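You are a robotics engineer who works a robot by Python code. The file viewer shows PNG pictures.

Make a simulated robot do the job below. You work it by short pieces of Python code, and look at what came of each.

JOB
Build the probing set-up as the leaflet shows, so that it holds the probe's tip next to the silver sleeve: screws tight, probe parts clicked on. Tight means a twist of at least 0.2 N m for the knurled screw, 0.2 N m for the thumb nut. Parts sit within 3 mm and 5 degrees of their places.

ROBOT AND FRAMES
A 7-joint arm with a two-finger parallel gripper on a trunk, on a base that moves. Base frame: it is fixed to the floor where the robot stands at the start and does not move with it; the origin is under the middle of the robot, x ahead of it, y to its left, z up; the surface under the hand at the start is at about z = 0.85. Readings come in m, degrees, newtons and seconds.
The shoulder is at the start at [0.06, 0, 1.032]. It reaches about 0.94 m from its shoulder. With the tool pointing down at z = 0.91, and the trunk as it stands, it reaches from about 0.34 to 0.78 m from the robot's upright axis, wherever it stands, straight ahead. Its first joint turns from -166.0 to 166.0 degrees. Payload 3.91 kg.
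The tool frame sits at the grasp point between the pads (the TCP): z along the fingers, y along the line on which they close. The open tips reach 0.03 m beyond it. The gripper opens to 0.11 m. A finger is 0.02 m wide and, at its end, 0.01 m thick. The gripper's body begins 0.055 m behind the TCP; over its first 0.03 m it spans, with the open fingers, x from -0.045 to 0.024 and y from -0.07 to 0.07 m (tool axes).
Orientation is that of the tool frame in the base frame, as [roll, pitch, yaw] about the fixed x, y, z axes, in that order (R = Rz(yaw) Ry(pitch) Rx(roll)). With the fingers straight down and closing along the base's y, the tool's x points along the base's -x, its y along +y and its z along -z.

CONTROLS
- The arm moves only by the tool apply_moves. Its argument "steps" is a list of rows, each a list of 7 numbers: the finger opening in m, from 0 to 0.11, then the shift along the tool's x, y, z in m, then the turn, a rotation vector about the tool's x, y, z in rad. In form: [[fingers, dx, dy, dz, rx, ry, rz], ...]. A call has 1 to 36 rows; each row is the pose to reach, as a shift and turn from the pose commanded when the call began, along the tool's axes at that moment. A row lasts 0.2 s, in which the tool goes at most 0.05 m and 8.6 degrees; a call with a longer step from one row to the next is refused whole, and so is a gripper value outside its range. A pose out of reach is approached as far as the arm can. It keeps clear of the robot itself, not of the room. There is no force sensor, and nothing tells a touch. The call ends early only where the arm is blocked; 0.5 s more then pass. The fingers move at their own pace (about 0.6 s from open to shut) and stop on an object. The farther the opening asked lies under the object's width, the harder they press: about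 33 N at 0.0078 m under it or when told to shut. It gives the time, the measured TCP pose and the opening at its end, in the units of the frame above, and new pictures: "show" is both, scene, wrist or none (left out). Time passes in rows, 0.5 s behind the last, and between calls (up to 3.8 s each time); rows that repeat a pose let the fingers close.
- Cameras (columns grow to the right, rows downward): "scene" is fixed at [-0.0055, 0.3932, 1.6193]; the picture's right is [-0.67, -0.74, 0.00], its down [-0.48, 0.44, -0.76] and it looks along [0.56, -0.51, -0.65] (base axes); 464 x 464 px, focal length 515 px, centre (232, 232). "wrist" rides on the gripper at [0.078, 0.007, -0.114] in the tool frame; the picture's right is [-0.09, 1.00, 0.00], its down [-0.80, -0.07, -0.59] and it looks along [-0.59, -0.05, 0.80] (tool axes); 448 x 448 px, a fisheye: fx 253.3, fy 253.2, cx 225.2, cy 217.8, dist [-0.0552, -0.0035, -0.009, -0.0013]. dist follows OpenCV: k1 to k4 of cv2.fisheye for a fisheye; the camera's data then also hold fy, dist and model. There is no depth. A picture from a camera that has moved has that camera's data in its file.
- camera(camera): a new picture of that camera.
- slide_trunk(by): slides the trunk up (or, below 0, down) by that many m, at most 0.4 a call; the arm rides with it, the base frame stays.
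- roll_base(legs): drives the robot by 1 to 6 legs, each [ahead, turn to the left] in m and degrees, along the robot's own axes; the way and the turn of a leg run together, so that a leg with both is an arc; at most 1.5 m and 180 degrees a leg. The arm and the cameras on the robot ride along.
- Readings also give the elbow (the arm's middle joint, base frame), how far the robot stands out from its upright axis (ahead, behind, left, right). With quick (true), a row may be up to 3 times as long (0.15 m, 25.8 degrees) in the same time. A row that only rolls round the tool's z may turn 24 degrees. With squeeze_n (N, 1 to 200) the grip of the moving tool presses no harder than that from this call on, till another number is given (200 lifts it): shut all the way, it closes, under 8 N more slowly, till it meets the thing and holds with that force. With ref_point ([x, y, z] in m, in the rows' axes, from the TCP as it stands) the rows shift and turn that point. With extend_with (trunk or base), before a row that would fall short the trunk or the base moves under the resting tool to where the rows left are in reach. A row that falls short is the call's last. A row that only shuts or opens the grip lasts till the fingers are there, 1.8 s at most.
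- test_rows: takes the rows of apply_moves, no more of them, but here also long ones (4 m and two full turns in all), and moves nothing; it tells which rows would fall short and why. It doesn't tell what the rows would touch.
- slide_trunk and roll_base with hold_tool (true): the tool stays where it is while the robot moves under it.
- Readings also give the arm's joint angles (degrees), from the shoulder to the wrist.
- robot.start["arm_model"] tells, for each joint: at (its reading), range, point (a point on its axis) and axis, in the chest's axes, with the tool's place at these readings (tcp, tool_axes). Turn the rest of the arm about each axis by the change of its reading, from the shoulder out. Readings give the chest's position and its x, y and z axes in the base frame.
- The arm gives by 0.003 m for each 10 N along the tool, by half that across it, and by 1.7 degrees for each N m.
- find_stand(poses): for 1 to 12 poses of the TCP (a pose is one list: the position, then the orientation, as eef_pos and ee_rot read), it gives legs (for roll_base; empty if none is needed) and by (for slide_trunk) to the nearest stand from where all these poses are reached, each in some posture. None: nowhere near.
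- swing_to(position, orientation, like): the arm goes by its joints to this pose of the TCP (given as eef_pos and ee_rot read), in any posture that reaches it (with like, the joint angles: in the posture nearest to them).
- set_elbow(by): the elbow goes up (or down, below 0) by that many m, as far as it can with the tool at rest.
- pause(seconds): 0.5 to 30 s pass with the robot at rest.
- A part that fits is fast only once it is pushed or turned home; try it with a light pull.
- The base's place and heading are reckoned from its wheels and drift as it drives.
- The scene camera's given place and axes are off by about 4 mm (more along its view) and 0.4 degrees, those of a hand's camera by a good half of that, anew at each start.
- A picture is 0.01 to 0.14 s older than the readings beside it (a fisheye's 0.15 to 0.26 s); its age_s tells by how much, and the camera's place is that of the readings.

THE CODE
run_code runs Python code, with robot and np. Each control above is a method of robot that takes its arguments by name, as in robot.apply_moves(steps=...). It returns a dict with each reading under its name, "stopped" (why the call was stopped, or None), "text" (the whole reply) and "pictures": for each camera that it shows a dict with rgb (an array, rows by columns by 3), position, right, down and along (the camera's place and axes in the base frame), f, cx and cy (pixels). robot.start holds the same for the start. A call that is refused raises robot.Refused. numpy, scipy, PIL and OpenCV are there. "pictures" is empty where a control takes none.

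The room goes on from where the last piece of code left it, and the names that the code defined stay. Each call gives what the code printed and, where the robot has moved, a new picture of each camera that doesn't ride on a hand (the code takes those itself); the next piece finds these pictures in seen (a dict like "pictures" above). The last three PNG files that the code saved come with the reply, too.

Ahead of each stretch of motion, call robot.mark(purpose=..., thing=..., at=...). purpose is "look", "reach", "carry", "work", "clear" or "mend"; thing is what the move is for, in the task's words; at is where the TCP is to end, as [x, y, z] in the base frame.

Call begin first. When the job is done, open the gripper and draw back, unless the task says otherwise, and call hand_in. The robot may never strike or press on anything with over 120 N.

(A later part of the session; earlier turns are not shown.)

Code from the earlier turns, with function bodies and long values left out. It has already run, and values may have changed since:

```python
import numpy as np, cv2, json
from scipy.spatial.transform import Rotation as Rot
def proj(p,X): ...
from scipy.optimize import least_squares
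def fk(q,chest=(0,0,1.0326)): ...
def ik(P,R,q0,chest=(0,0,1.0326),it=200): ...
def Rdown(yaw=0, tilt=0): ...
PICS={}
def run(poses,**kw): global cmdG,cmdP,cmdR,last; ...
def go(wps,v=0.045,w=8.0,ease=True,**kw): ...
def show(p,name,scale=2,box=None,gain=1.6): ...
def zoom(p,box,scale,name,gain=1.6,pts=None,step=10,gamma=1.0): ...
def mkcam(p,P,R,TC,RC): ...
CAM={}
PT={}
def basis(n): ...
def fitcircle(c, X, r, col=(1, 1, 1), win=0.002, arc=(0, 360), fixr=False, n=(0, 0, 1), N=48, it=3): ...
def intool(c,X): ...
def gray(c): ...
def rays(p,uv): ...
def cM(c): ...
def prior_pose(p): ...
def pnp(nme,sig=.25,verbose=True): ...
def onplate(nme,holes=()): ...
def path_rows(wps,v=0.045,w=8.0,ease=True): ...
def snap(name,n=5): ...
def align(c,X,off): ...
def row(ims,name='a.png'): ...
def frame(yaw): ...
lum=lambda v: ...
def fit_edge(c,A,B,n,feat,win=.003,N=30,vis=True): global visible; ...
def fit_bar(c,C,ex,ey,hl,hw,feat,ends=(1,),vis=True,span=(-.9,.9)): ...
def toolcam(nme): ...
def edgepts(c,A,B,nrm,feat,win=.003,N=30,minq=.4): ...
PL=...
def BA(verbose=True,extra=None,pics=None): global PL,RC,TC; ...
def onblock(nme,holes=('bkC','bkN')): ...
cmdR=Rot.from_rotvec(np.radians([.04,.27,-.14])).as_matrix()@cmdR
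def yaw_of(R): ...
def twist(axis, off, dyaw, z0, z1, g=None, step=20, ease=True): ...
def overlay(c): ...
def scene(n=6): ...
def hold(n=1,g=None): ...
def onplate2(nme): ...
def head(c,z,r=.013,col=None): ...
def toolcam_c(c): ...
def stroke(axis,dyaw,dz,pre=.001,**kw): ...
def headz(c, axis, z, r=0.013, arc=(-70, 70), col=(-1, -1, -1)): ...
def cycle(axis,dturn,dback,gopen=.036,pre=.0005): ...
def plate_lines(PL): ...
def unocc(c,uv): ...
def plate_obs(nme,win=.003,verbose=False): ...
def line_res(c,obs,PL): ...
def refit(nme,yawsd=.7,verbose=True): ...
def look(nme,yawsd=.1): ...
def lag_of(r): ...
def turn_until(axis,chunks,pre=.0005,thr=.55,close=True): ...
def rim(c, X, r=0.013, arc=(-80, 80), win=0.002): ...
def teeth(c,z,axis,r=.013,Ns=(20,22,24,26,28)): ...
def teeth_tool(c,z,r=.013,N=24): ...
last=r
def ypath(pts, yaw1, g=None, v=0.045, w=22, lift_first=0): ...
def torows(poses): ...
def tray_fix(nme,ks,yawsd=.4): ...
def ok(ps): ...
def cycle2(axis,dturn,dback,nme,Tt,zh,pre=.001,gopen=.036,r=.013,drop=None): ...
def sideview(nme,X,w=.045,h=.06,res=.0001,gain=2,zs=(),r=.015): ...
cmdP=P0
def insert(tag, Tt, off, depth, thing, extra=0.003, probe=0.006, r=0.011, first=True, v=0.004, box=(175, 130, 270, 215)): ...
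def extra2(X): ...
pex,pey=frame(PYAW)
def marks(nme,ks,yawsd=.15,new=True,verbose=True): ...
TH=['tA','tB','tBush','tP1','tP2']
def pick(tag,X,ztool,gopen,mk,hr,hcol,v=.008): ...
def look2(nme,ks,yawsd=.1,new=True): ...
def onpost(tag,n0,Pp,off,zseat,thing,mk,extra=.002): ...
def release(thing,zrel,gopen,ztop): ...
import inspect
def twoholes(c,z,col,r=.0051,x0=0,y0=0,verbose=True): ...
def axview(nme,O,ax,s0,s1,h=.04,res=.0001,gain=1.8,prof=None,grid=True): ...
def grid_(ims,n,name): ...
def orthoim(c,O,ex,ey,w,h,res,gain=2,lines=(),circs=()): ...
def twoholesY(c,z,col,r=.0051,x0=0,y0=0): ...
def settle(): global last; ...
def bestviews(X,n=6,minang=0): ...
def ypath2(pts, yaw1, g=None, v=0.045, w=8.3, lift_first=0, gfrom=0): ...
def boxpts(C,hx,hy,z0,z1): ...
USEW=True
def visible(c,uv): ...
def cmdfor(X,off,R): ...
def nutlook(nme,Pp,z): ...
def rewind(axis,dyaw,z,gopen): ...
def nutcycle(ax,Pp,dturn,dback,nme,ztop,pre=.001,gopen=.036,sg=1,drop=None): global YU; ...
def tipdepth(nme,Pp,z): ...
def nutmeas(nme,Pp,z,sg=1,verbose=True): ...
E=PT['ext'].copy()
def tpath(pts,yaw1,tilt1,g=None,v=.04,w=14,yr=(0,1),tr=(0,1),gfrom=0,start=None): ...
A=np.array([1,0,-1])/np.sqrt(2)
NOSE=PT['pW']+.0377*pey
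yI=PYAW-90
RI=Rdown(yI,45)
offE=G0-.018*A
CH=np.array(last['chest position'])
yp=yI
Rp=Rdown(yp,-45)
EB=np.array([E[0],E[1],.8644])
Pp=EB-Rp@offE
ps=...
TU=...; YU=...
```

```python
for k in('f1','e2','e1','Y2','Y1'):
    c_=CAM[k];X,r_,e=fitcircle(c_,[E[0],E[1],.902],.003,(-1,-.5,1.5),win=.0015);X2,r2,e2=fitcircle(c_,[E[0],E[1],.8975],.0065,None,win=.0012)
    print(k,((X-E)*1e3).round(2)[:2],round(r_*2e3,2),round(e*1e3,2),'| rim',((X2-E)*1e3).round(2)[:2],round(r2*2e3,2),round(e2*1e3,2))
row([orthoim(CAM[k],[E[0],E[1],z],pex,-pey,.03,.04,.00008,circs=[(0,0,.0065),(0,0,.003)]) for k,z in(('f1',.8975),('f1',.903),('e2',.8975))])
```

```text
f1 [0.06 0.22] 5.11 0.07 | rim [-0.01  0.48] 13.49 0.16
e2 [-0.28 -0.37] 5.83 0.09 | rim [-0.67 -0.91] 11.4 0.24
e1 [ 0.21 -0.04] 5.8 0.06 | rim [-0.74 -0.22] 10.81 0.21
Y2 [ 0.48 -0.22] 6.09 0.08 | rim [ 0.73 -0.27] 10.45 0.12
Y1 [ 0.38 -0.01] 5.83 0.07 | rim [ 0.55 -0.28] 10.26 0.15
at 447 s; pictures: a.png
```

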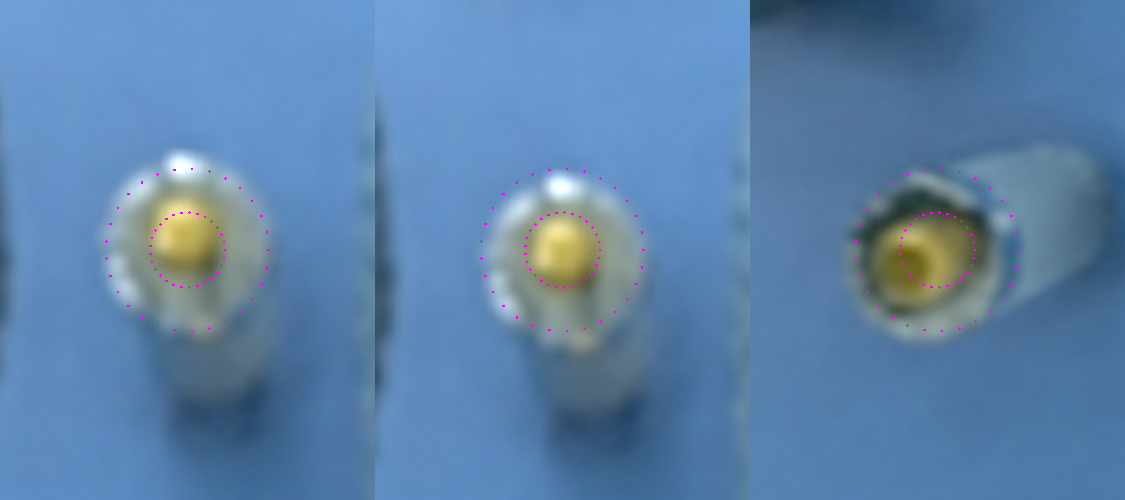

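```python
EB=EB+[0,.0003,0];c=CAM['f1'];Pg=align(c,EB,offE);print(Pg-cmdP)
go([(Pg+[0,0,.008],None,.028,.008),(Pg,None,.028,.005)])
run(hold(1,0.0))
c=marks('f2',TH);print('bottom in tool',(intool(c,EB)*1e3).round(2),'up in tool',(c['Re'].T@[0,0,1]).round(4))
X,r_,e=fitcircle(c,[EB[0],EB[1],.902],.003,(-1,-.5,1.5),win=.0015);X2,r2,e2=fitcircle(c,[EB[0],EB[1],.8975],.0065,None,win=.0012);print(((X-EB)*1e3).round(2),r_,((X2-EB)*1e3).round(2),r2)
row([orthoim(c,[EB[0],EB[1],z],pex,-pey,.04,.05,.00008,circs=[(0,0,.0065),(0,0,.003)]) for z in(.8975,.903)])
```

```text
[ 0.00043997  0.00090983 -0.02092781]
t 447.7 pos [0.5451, 0.0654, 0.8968] err mm [ 1.2  0.  -0.8] deg [-0.18  0.17 -0.03] grip 0.0283 q [-121.7, -46.5, -121.7, 125.8, 14.5, 28.1, 75.0] chest z 1.0317
t 448.3 pos [0.5452, 0.0654, 0.8963] err mm [ 1.3  0.  -1.3] deg [-0.18  0.17 -0.03] grip 0.0122 q [-121.8, -46.5, -121.7, 125.8, 14.5, 28.0, 75.0] chest z 1.0317
fit f2 ['tP1', 'tP2'] [-0.53 -0.1   0.56  0.01  0.02  0.04] rms 0.42 Pe [0.5442 0.0651 0.8969] Pe-cmd [ 0.28 -0.26 -0.76]
bottom in tool [-13.18  -0.8   32.67] up in tool [ 0.7055 -0.0021 -0.7087]
[ 0.47  0.11 37.6 ] 0.0025357437251190664 [ 0.49  0.27 33.1 ] 0.006685880368618912
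at 448 s; pictures: scene, a.png
```

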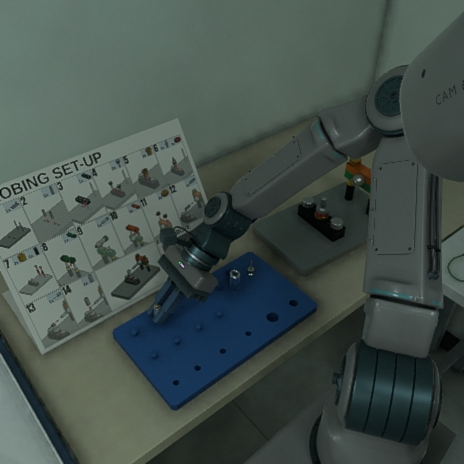

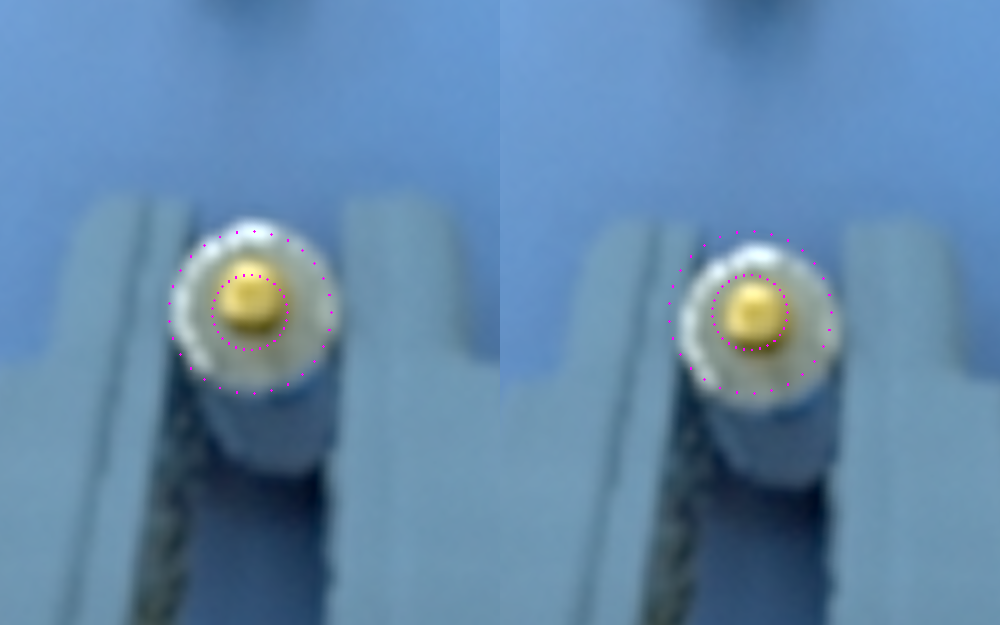

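```python
offE=np.array([-.01305,-.0003,.0328])
Pi=cmdfor(NOSE+.013*pey,offE,RI);print(Pi)
ps=[(cmdP+[0,0,.005],cmdR.copy(),0.0)]+tpath([cmdP+[0,0,.04],cmdP+[-.004,-.05,.10],Pi+.07*pey+[0,0,.065],Pi+.012*pey+[0,0,.025],Pi],yI,45,v=.036,w=8.3,tr=(.1,.85),start=(cmdP+[0,0,.005],YU,TU,0.0))
print(len(ps))
if ok(ps):
    robot.mark(purpose='carry',thing='extension',at=list(map(float,Pi)))
    run(ps);YU,TU=yI,45
    c=snap('f3');show(c,'a.png',2)
    print('nose - bottom (pex,pey,z)',(np.array([pex,pey,[0,0,1]])@(NOSE-(c['Pe']+c['Re']@offE))*1e3).round(2))
```

```text
[ 0.5148874  -0.39078357  0.96666841]
19
t 452.6 pos [0.5142, -0.3923, 0.9648] err mm [-0.7 -1.5 -1.9] deg [ 0.16 -0.31  0.01] grip 0.0122 q [-106.4, -40.7, -124.5, 111.1, -90.2, 70.7, 125.5] chest z 1.0326
nose - bottom (pex,pey,z) [  1.54 -11.95  -0.09]
at 453 s; pictures: scene, a.png
```

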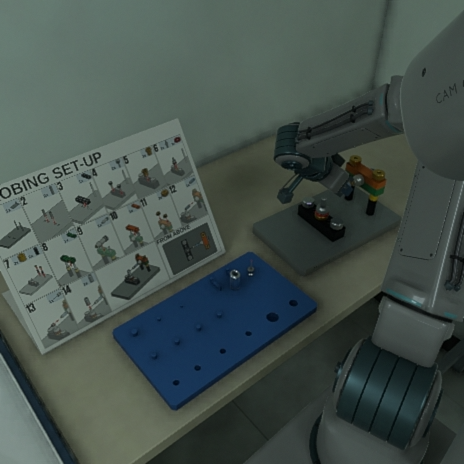

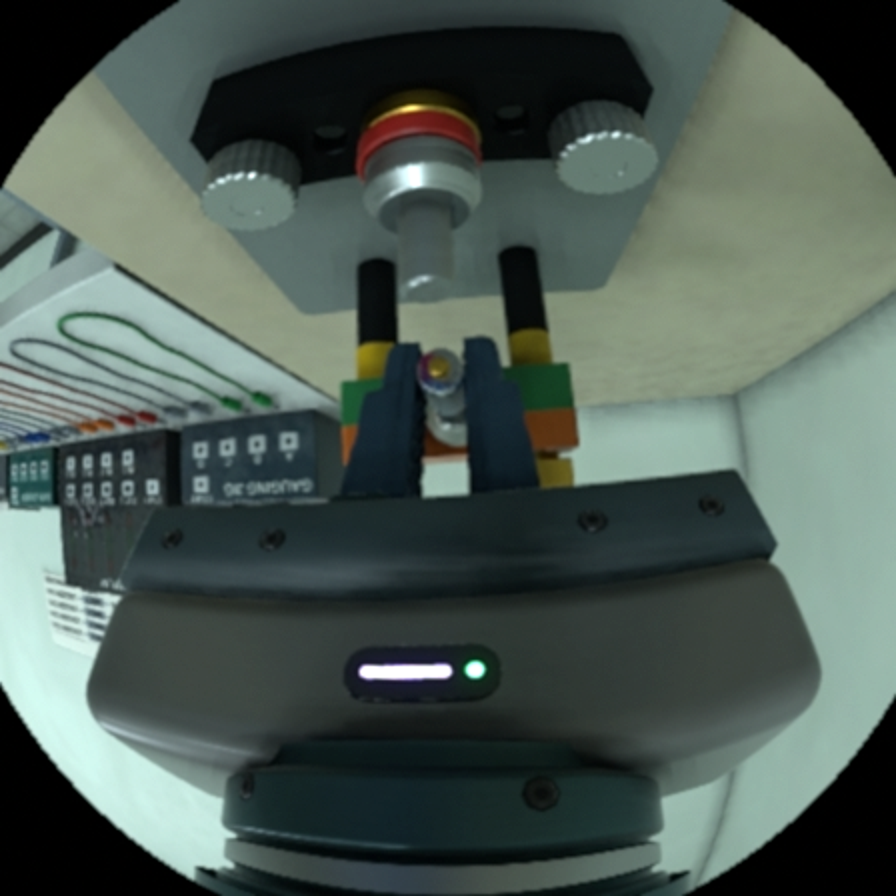

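```python
EZ=np.array([0,0,1.]);W=lambda x,u,z:np.array([*(PT['pW']+x*pex+u*pey)[:2],z])
FE=[(W(.05,.0138,.936),W(.05,.0138,.949),pex),(W(.05,.0138,.955),W(.05,.0138,.965),pex),(W(-.05,.0138,.936),W(-.05,.0138,.949),-pex),(W(-.05,.0138,.955),W(-.05,.0138,.962),-pex),
    (W(.028,.014,.9335),W(.046,.014,.9335),-EZ),(W(-.028,.014,.9335),W(-.046,.014,.9335),-EZ),(W(.034,.014,.9523),W(.047,.014,.9523),EZ)]
def frontfit(nme,new=True,verbose=True):
    global USEW
    c=snap(nme) if new else CAM[nme];p=PICS[nme];P0,R0=prior_pose(p);USEW=False
    mk=lambda d:mkcam(p,P0+d[:3]*1e-3,Rot.from_rotvec(np.radians(d[3:])).as_matrix()@R0,TC,RC)
    d=np.zeros(6)
    for it in range(3):
        c=mk(d);w=.003 if it==0 else .0018;L=[];Pt=[]
        for A_,B_,n in FE:
            vv=globals()['visible'];globals()['visible']=lambda c,uv:np.ones(len(uv),bool)
            try: uv,dd=edgepts(c,A_,B_,n,None,w,N=8)
            finally: globals()['visible']=vv
            if len(dd)>=3:
                k=np.abs(dd-np.median(dd))<.0005
                if k.sum()>=3: L.append((A_,B_,n,rays(c,uv[k]),np.median(dd)))
        for k in('scF','scN'):
            X,r_,e=fitcircle(c,PT[k],.0127,(-1,-1,-1),win=w,arc=(-200,20));Pt.append((PT[k],proj(c,X)[0],r_,e,X-PT[k]))
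        def f(d):
            c=mk(d);o=np.array(c['position']);r=[d[:3]/.8,d[3:]/.1]
            for A_,B_,n,D,_ in L:
                m=np.cross(B_-A_,n);Dw=D@cM(c);X=o+Dw*(((A_-o)@m)/(Dw@m))[:,None];r.append((X-A_)@n/.0005)
            for X,uv,_,_,_ in Pt: r.append((proj(c,X)[0]-uv)/.8)
            return np.concatenate(r)
        o=least_squares(f,d,loss='soft_l1',f_scale=1.5);d=o.x
    USEW=True;CAM[nme]=c=mk(d)
    if verbose: print('fit',nme,d.round(2),'edges',[round(l[4]*1e3,2) for l in L],'screws',[((p_[4]*1e3).round(1)[:2].tolist(),round(p_[2]*2e3,1)) for p_ in Pt],'Pe-cmd',((c['Pe']-p['cP'])*1e3).round(2))
    return c
BM=np.array([pex,pey,EZ])
c=frontfit('f3',False);print('nose - bottom (pex,pey,z)',(BM@(NOSE-(c['Pe']+c['Re']@offE))*1e3).round(2))
def frontim(c,u,circs,w=.12,h=.08,res=.0001,lines=()): return orthoim(c,W(0,u,.9523),-pex,-EZ,w,h,res,lines=lines,circs=circs)
FL=[(-.05,.0188,.05,.0188),(-.05,0,.05,0),(-.05,-.0147,.05,-.0147),(-.05,-.0147,-.05,.0188),(.05,-.0147,.05,.0188)]
frontim(c,.014,[(0,0,.0125)],lines=FL).save('a.png')
row([frontim(c,.0377,[(0,0,.0085),(0,0,.003)],.04,.05,.00008),frontim(c,.0245,[(0,0,.0125)],.04,.05,.00008),frontim(c,.0377+.012+.0331,[(0,0,.0065),(0,0,.003)],.04,.05,.00008)],'b.png')
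```

```text
fit f3 [ 0.69  3.78  0.87 -0.14  0.07  0.  ] edges [np.float64(-0.3), np.float64(0.07), np.float64(-0.37), np.float64(0.09), np.float64(0.43), np.float64(0.24), np.float64(0.44)] screws [([0.8, -1.5], np.float64(27.3)), ([-2.1, -1.1], np.float64(27.9))] Pe-cmd [0.23 2.52 0.67]
nose - bottom (pex,pey,z) [  1.34 -15.74  -1.05]
at 453 s; pictures: a.png, b.png
```

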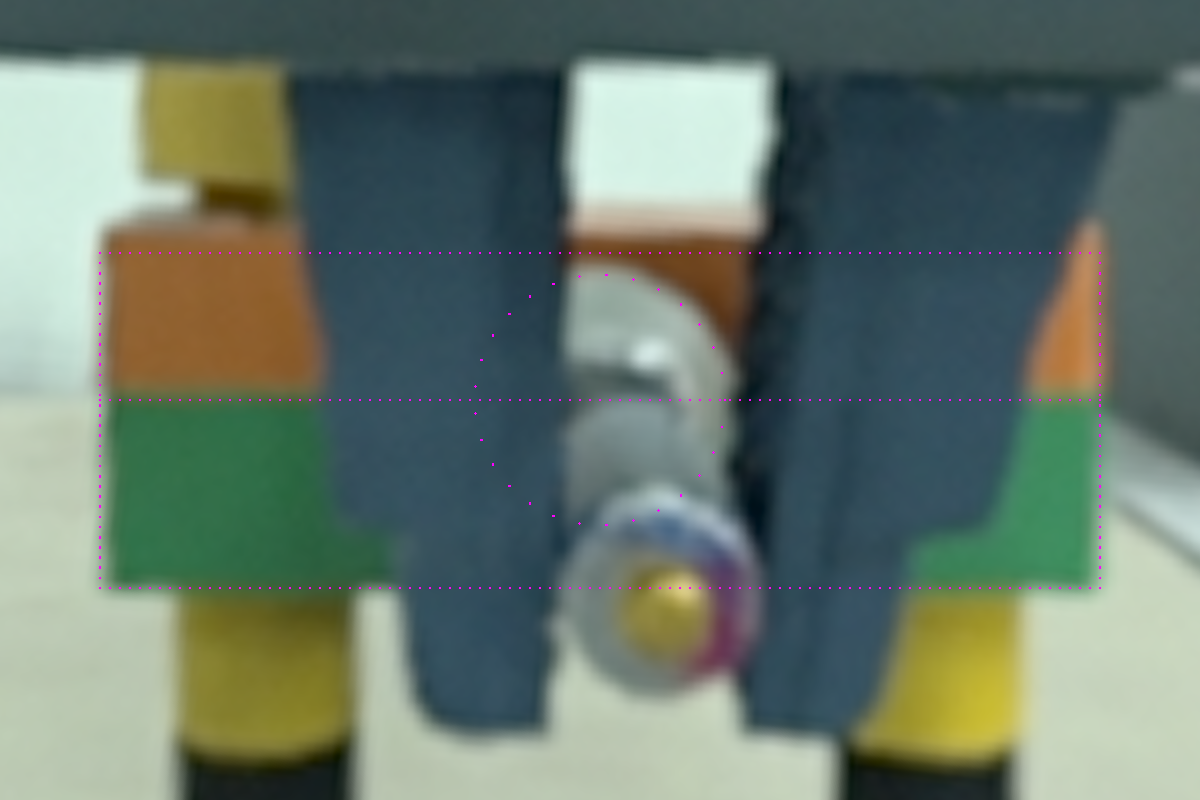

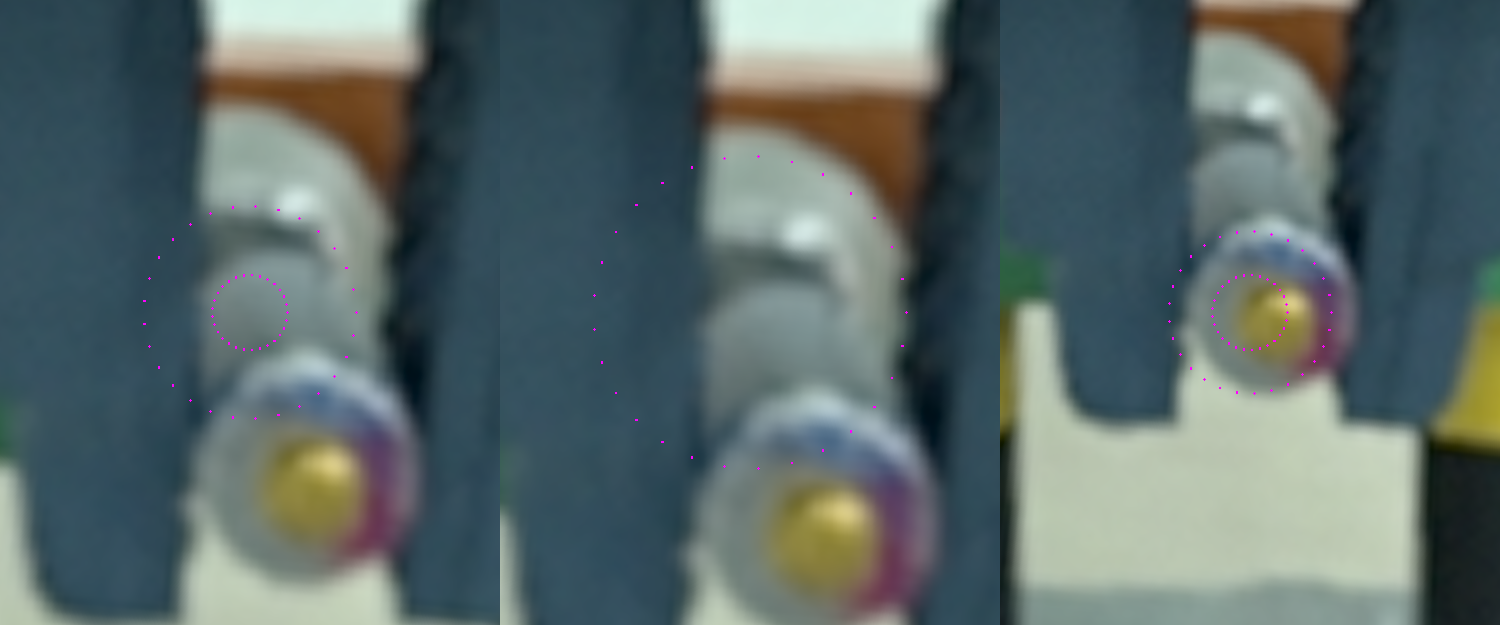

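```python
p=PICS['f3'];P0,R0=prior_pose(p);c0=mkcam(p,P0,R0,TC,RC);CAM['t']=c0
BC=PT['bkC']
grid_([orthoim(c0,[BC[0],BC[1],.9107],-pex,pey,.14,.05,.0001,circs=[(-.046,0,.013),(.046,0,.013)]),
       orthoim(c0,[BC[0],BC[1],.895],-pex,pey,.14,.06,.0001,circs=[(-.024,0,.005),(.024,0,.005)],lines=[(-.06,-.017,.06,-.017),(-.06,.017,.06,.017),(-.06,-.017,-.06,.017),(.06,-.017,.06,.017)])],1,'a.png')
row([orthoim(c0,[BC[0],BC[1],.945],-pex,pey,.04,.04,.0001,circs=[(0,0,.006),(0,0,.004)]),frontim(c0,.1231,[],.04,.12,.0001,lines=[(-.006,.0073,.006,.0073),(-.012,.0303,.012,.0303)])],'b.png')
print(np.array(c0['position']),BM@(np.array(c0['position'])-NOSE))
```

```text
[ 0.53952181 -0.25834206  0.99227782] [0.00676411 0.18011258 0.03997782]
at 453 s; pictures: a.png, b.png
```

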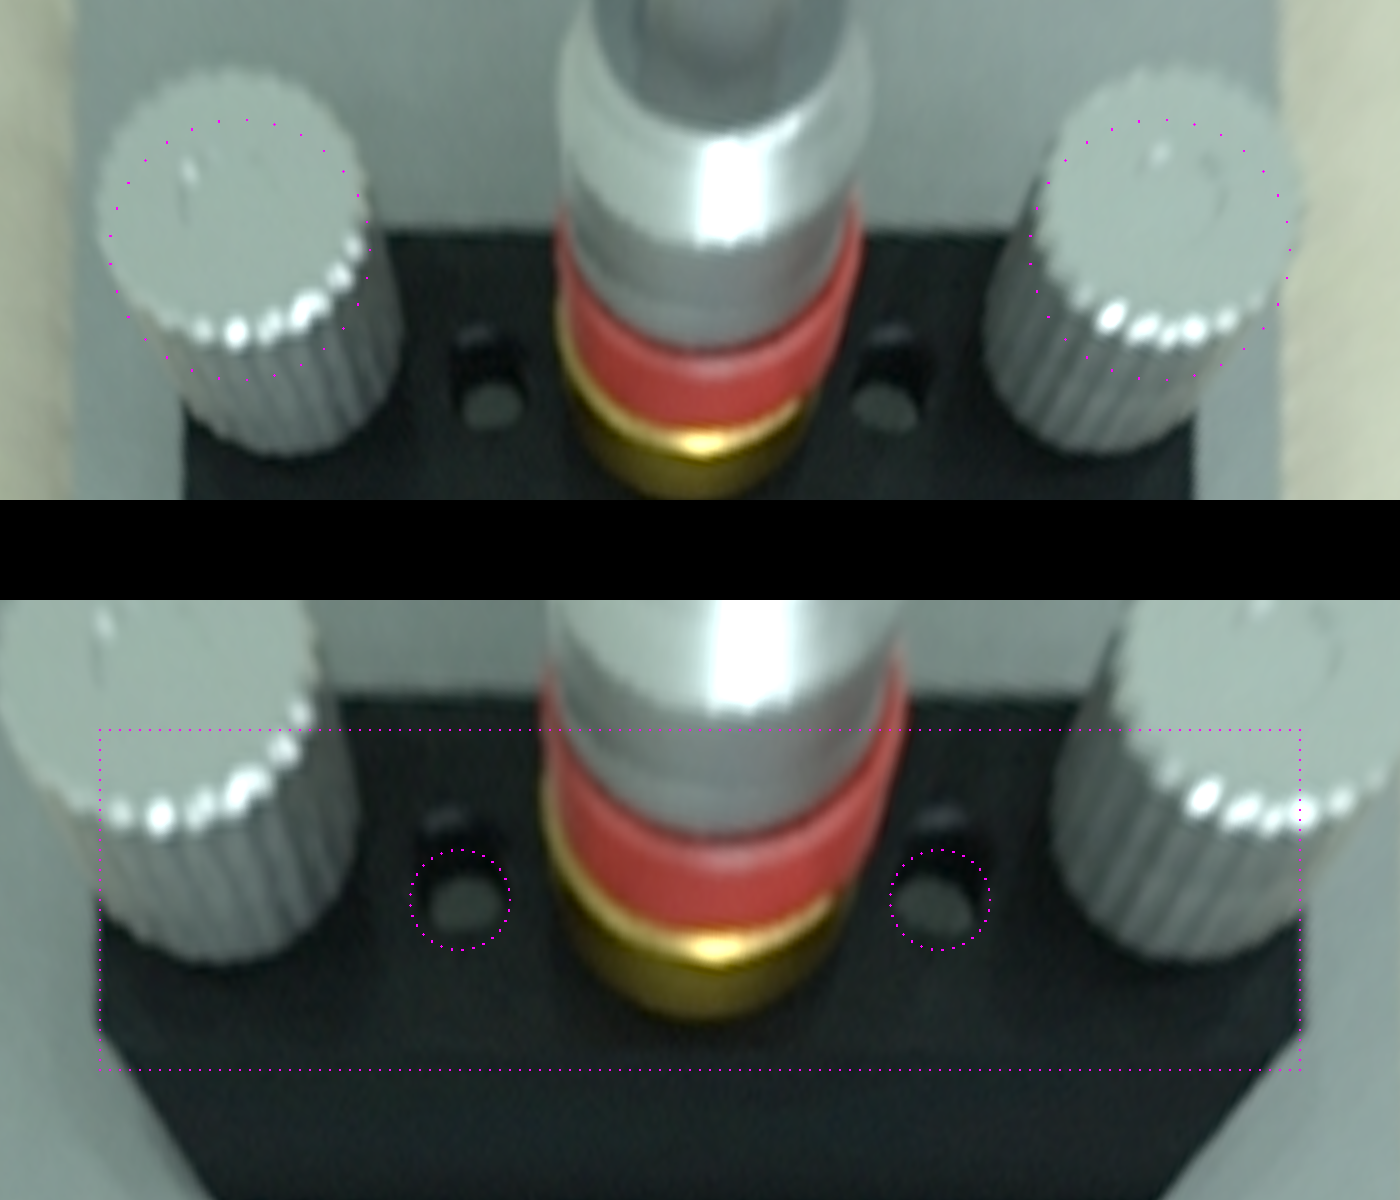

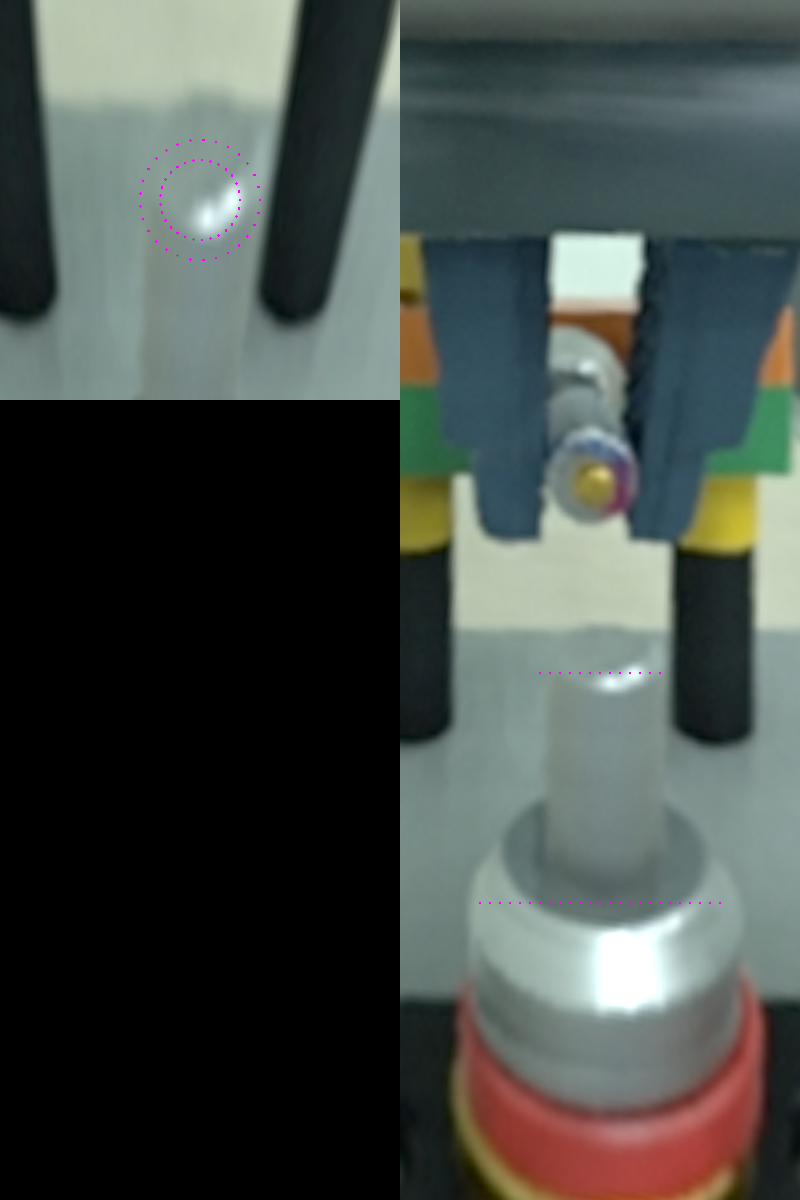

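```python
settle();c0=snap('f4');print(np.array(c0['position']),c0['Pe'],last['ee_rot'])
print(np.abs(PICS['f4']['fl']-PICS['f3']['fl']).mean())
grid_([orthoim(c0,[BC[0],BC[1],.9107],-pex,pey,.14,.05,.0001,circs=[(-.046,0,.013),(.046,0,.013)]),
       orthoim(c0,[BC[0],BC[1],.895],-pex,pey,.14,.06,.0001,circs=[(-.024,0,.005),(.024,0,.005)],lines=[(-.06,-.017,.06,-.017),(-.06,.017,.06,.017),(-.06,-.017,-.06,.017),(.06,-.017,.06,.017)])],1,'a.png')
pts=np.vstack([proj(c0,A_+np.linspace(0,1,40)[:,None]*(B_-A_)) for A_,B_,n in plate_lines(PL)[:8]])
zoom(c0,(30,0,400,260),4,'b.png',pts=pts,gain=2,gamma=.7,step=20)
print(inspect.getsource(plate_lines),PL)
```

```text
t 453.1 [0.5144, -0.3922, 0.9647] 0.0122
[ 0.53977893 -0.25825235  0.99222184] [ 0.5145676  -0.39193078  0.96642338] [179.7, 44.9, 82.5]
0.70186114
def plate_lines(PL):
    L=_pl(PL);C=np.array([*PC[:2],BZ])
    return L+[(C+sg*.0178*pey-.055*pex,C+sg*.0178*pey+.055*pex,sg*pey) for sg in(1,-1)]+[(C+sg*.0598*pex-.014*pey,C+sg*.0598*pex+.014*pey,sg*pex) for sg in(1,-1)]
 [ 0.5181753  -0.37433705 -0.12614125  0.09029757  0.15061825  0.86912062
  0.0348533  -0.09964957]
at 453 s; pictures: scene, a.png, b.png
```

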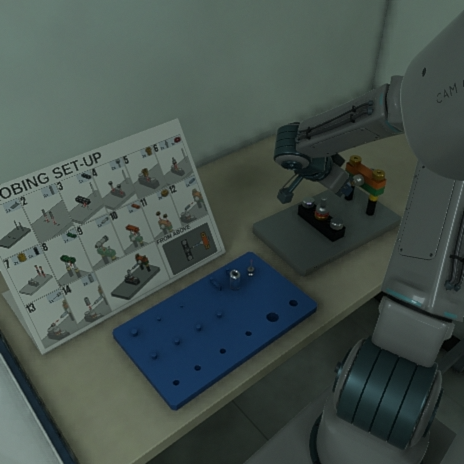

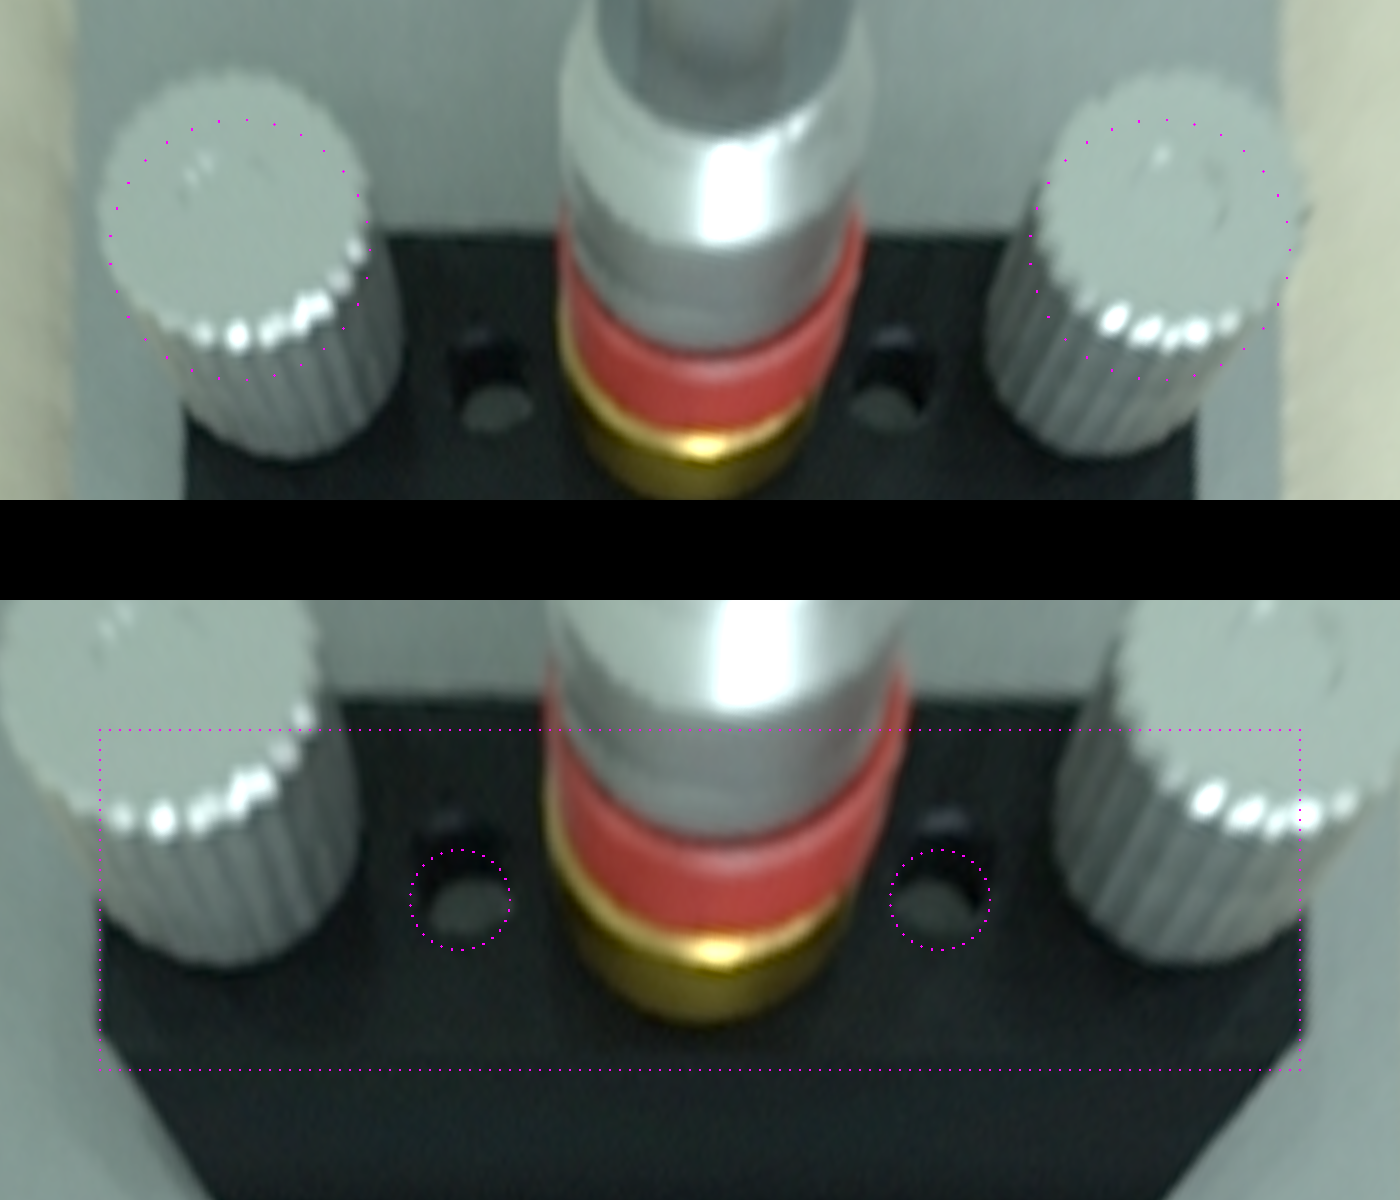

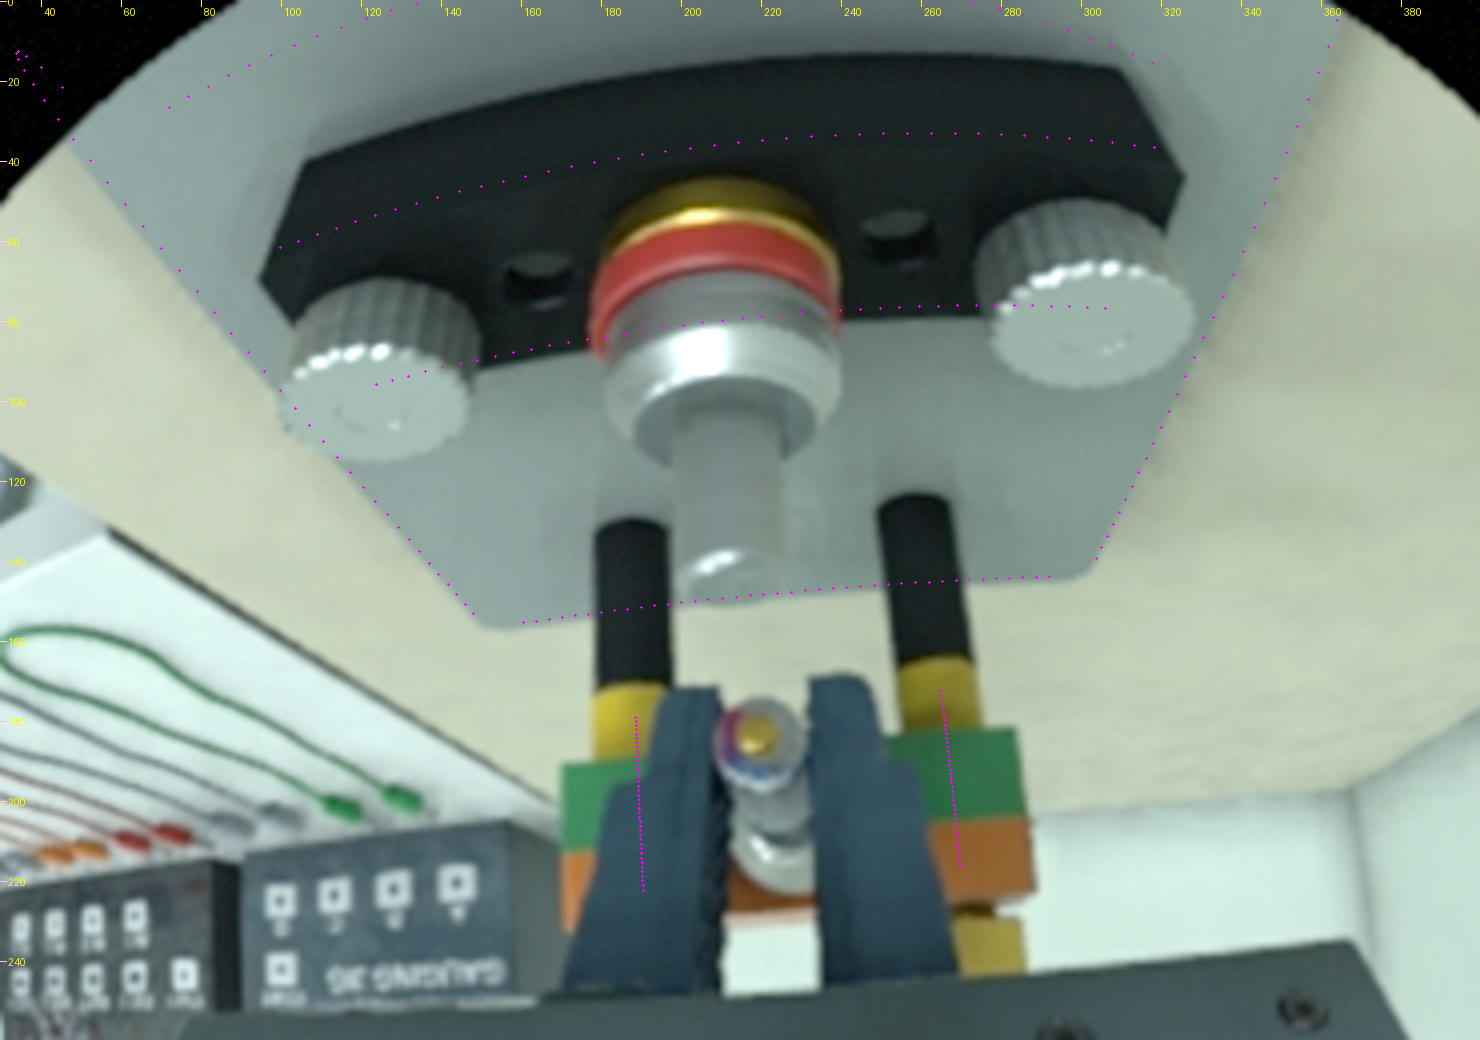

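```python
PLN=plate_lines(PL)
for l in PLN[:4]: print(np.round(l[0],3),np.round(l[1],3),np.round(l[2],2))
SC={'scF':PT['scF']+[-.0004,-.0003,.001],'scN':PT['scN']+[.0004,-.0003,.001]}
def plate_seg(x0,u0,x1,u1): 
    C=np.array([PL[0],PL[1],PL[5]]);return C+x0*pex+u0*pey,C+x1*pex+u1*pey
hx,hy=PL[3],PL[4]
FE=[(W(.05,.0138,.936),W(.05,.0138,.949),pex),(W(.05,.0138,.955),W(.05,.0138,.965),pex),(W(-.05,.0138,.936),W(-.05,.0138,.949),-pex),(W(-.05,.0138,.955),W(-.05,.0138,.962),-pex),
    (*plate_seg(hx,-.13,hx,-.04),pex),(*plate_seg(hx,.0,hx,.05),pex),(*plate_seg(-hx,-.13,-hx,-.07),-pex),(*plate_seg(-hx,.0,-hx,.05),-pex),(*plate_seg(.058,-hy,.08,-hy),-pey),(*plate_seg(-.08,-hy,-.064,-hy),-pey)]
def frontfit(nme,new=True,verbose=True,d0=(0,2.5,0,0,0,0)):
    global USEW
    c=snap(nme) if new else CAM[nme];p=PICS[nme];P0,R0=prior_pose(p)
    mk=lambda d:mkcam(p,P0+d[:3]*1e-3,Rot.from_rotvec(np.radians(d[3:])).as_matrix()@R0,TC,RC)
    d=np.array(d0,float);vv=globals()['visible'];globals()['visible']=lambda c,uv:np.ones(len(uv),bool)
    try:
      for it in range(4):
        c=mk(d);w=.003 if it<2 else .0018;L=[];Pt=[]
        for i,(A_,B_,n) in enumerate(FE):
            uv,dd=edgepts(c,A_,B_,n,None,w*(3 if i>=8 else 1),N=8)
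            if len(dd)>=3:
                k=np.abs(dd-np.median(dd))<(.0005 if i<8 else .0015)
                if k.sum()>=3: L.append((A_,B_,n,rays(c,uv[k]),np.median(dd),.0005 if i<4 else .0007 if i<8 else .002))
        for k in('scF','scN'):
            X,r_,e=fitcircle(c,SC[k],.0128,None,win=w*.8,N=72);Pt.append((SC[k],proj(c,X)[0],r_,e,X-SC[k]))
        def f(d):
            c=mk(d);o=np.array(c['position']);r=[d[:3]/1.5,d[3:]/.1]
            for A_,B_,n,D,_,sd in L:
                m=np.cross(B_-A_,n);Dw=D@cM(c);X=o+Dw*(((A_-o)@m)/(Dw@m))[:,None];r.append((X-A_)@n/sd)
            for X,uv,_,_,_ in Pt: r.append((proj(c,X)[0]-uv)/[.5,.9])
            return np.concatenate(r)
        o=least_squares(f,d,loss='soft_l1',f_scale=1.5);d=o.x
    finally: globals()['visible']=vv
    CAM[nme]=c=mk(d)
    if verbose: print('fit',nme,d.round(2),'edges',[float(round(l[4]*1e3,2)) for l in L],'screws',[((p_[4]*1e3).round(1)[:2].tolist(),float(round(p_[2]*2e3,1))) for p_ in Pt],'Pe-cmd',(BM@(c['Pe']-p['cP'])*1e3).round(2))
    return c
c=frontfit('f4',False);print('nose - bottom (pex,pey,z)',(BM@(NOSE-(c['Pe']+c['Re']@offE))*1e3).round(2))
FL=[(-.05,.0198,.05,.0198),(-.05,.0003,.05,.0003),(-.05,-.0152,.05,-.0152),(-.05,-.0152,-.05,.0198),(.05,-.0152,.05,.0198)]
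frontim(c,.014,[(0,0,.0125)],lines=FL).save('a.png')
def inhand(nme,off,Lb=.0331,Lp=.0376):
    t=toolcam(nme);X,r_,e=fitcircle(t,off+Lp*A,.003,(-1,-.5,1.5),win=.0015,n=A);return (X-off-Lp*A)*1e3,r_*2e3
for k in('f2','f4'): print(k,inhand(k,offE))
def axim(nme,off,s,circs): return orthoim(toolcam(nme),off+s*A,[0,-1,0],[.7071,0,.7071],.03,.04,.00008,circs=circs)
row([axim(k,offE,s,[(0,0,.0065),(0,0,.003)]) for k in('f2','f4') for s in(.0331,0.0005)],'b.png')
```

```text
[ 0.59  -0.523  0.869] [ 0.625 -0.248  0.869] [ 0.99 -0.13  0.  ]
[ 0.411 -0.5    0.869] [ 0.446 -0.225  0.869] [-0.99  0.13 -0.  ]
[ 0.459 -0.215  0.869] [ 0.615 -0.235  0.869] [0.13 0.99 0.  ]
[ 0.422 -0.514  0.869] [ 0.577 -0.534  0.869] [-0.13 -0.99 -0.  ]
fit f4 [ 0.76  2.39 -1.1  -0.12 -0.01  0.  ] edges [-0.35, -0.09, -0.34, -0.15, -0.03, 0.24, 0.03, 0.19, 0.11, -0.44] screws [([0.3, 1.7], 26.4), ([0.4, 1.5], 26.3)] Pe-cmd [ 0.28  1.29 -1.34]
nose - bottom (pex,pey,z) [  0.98 -14.51   0.98]
f2 (array([-0.07558412, -0.12164581, -0.07558412]), np.float64(5.0728375951058124))
f4 (array([-0.4784072 , -0.05606513, -0.4784072 ]), np.float64(5.64849162704553))
at 453 s; pictures: a.png, b.png
```

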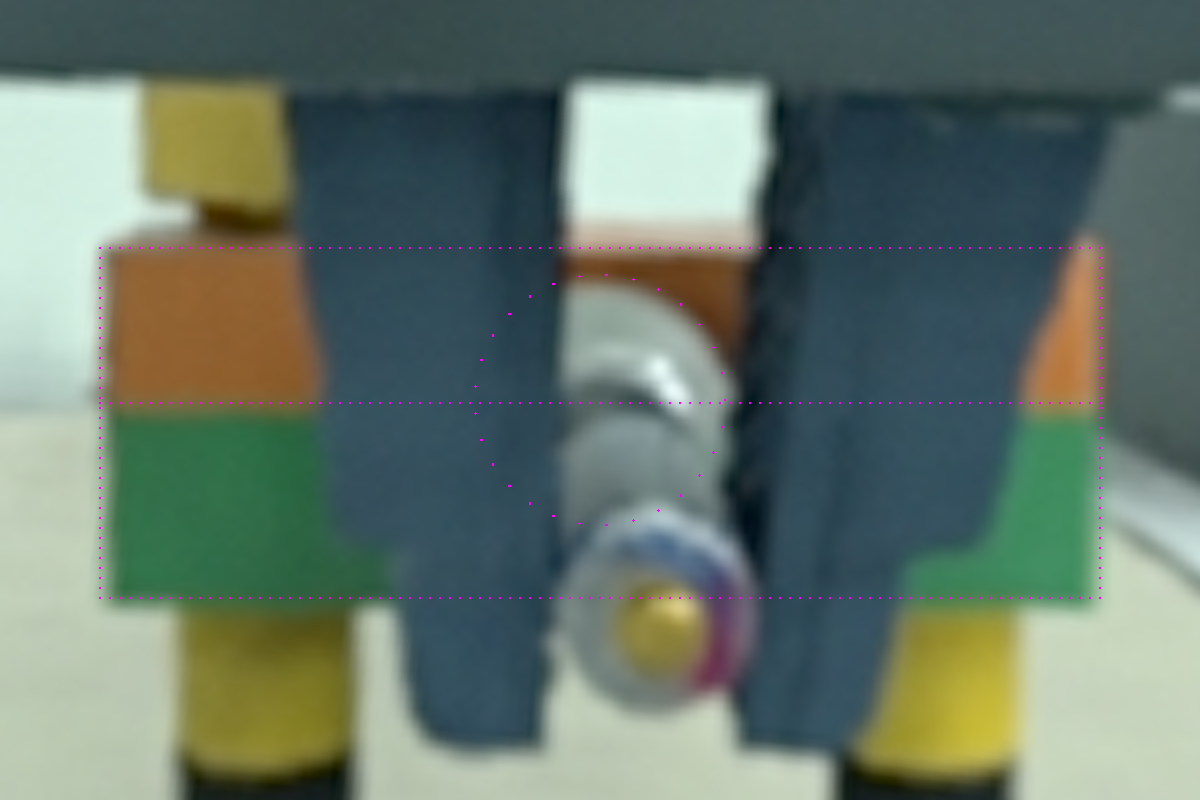

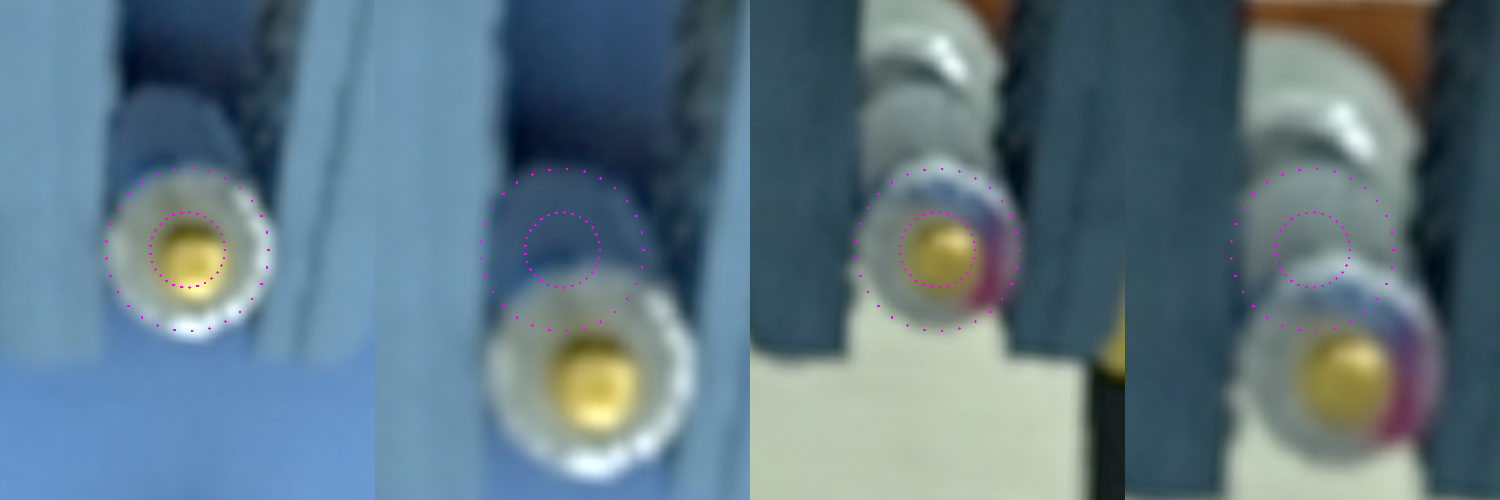

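```python
robot.mark(purpose='work',thing='extension',at=list(map(float,cmdP-.0145*pey)))
go([(cmdP+.0009*pex-.0075*pey+[0,0,.0002],None,None,.004)])
c=frontfit('f5');print('nose - bottom (pex,pey,z)',(BM@(NOSE-(c['Pe']+c['Re']@offE))*1e3).round(2))
def clampoff(c):
    # where the clamp's front face shows, against the model: (along pex, z)
    vv=globals()['visible'];globals()['visible']=lambda c,uv:np.ones(len(uv),bool)
    try:
        m=lambda A_,B_,n,feat=None:np.median(edgepts(c,A_,B_,n,feat,.0025,N=8)[1])
        xs=[m(*FE[i]) for i in range(4)]
        zb=m(W(.034,.014,.952),W(.047,.014,.952),EZ,lambda v:v[...,0]-v[...,1]);zb2=m(W(-.045,.014,.952),W(-.049,.014,.952),EZ,lambda v:v[...,0]-v[...,1])
        zg=m(W(.044,.014,.9325),W(.049,.014,.9325),-EZ,lum);zg2=m(W(-.044,.014,.9325),W(-.049,.014,.9325),-EZ,lum)
    finally: globals()['visible']=vv
    X,r_,e=fitcircle(c,W(0,.015,.9523),.0125,(1,-1,-1),win=.002,n=pey,fixr=True,arc=COLARC)
    print('clamp x',round((xs[0]+xs[1]-xs[2]-xs[3])/4*1e3,2),'width',round(100+(sum(xs))/2*1e3,2),'boundary',round(zb*1e3,2),round(zb2*1e3,2),'green bottom',round(-zg*1e3,2),round(-zg2*1e3,2),'collar',(BM@(X-W(0,.015,.9523))*1e3).round(2))
a_,b_=basis(pey);ang=lambda v:np.degrees(np.arctan2(v@b_,v@a_));t0,t1=ang(EZ+.15*pex),ang(EZ-.9*pex);t1=t0+(t1-t0+180)%360-180;COLARC=(min(t0,t1),max(t0,t1))
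clampoff(CAM['f4']);clampoff(c)
frontim(c,.014,[(0,0,.0125)],lines=FL).save('a.png')
row([axim(k,offE,s,[(0,0,.0065),(0,0,.003)]) for k in('f4','f5') for s in(.0331,0.0005)],'b.png')
```

```text
t 453.9 pos [0.5163, -0.3985, 0.9665] err mm [ 1.5 -0.2 -0.4] deg [ 0.16 -0.31  0.11] grip 0.0122 q [-106.1, -41.1, -124.8, 110.3, -90.4, 70.4, 124.8] chest z 1.0326
fit f5 [ 0.21  1.77 -1.59 -0.14  0.   -0.05] edges [-0.42, -0.1, -0.61, -0.12, 0.07, 0.16, 0.05, 0.25, -0.25, -0.28] screws [([0.1, 1.9], 26.4), ([0.5, 2.0], 25.7)] Pe-cmd [ 0.57  2.16 -1.7 ]
nose - bottom (pex,pey,z) [-0.2  -7.88  1.14]
clamp x 0.01 width 99.53 boundary -0.58 -0.72 green bottom -0.95 -1.05 collar [ 0.16 -0.   -0.84]
clamp x 0.05 width 99.38 boundary -0.69 -0.75 green bottom -0.69 -0.95 collar [ 0.11 -0.   -1.04]
at 454 s; pictures: scene, a.png, b.png
```

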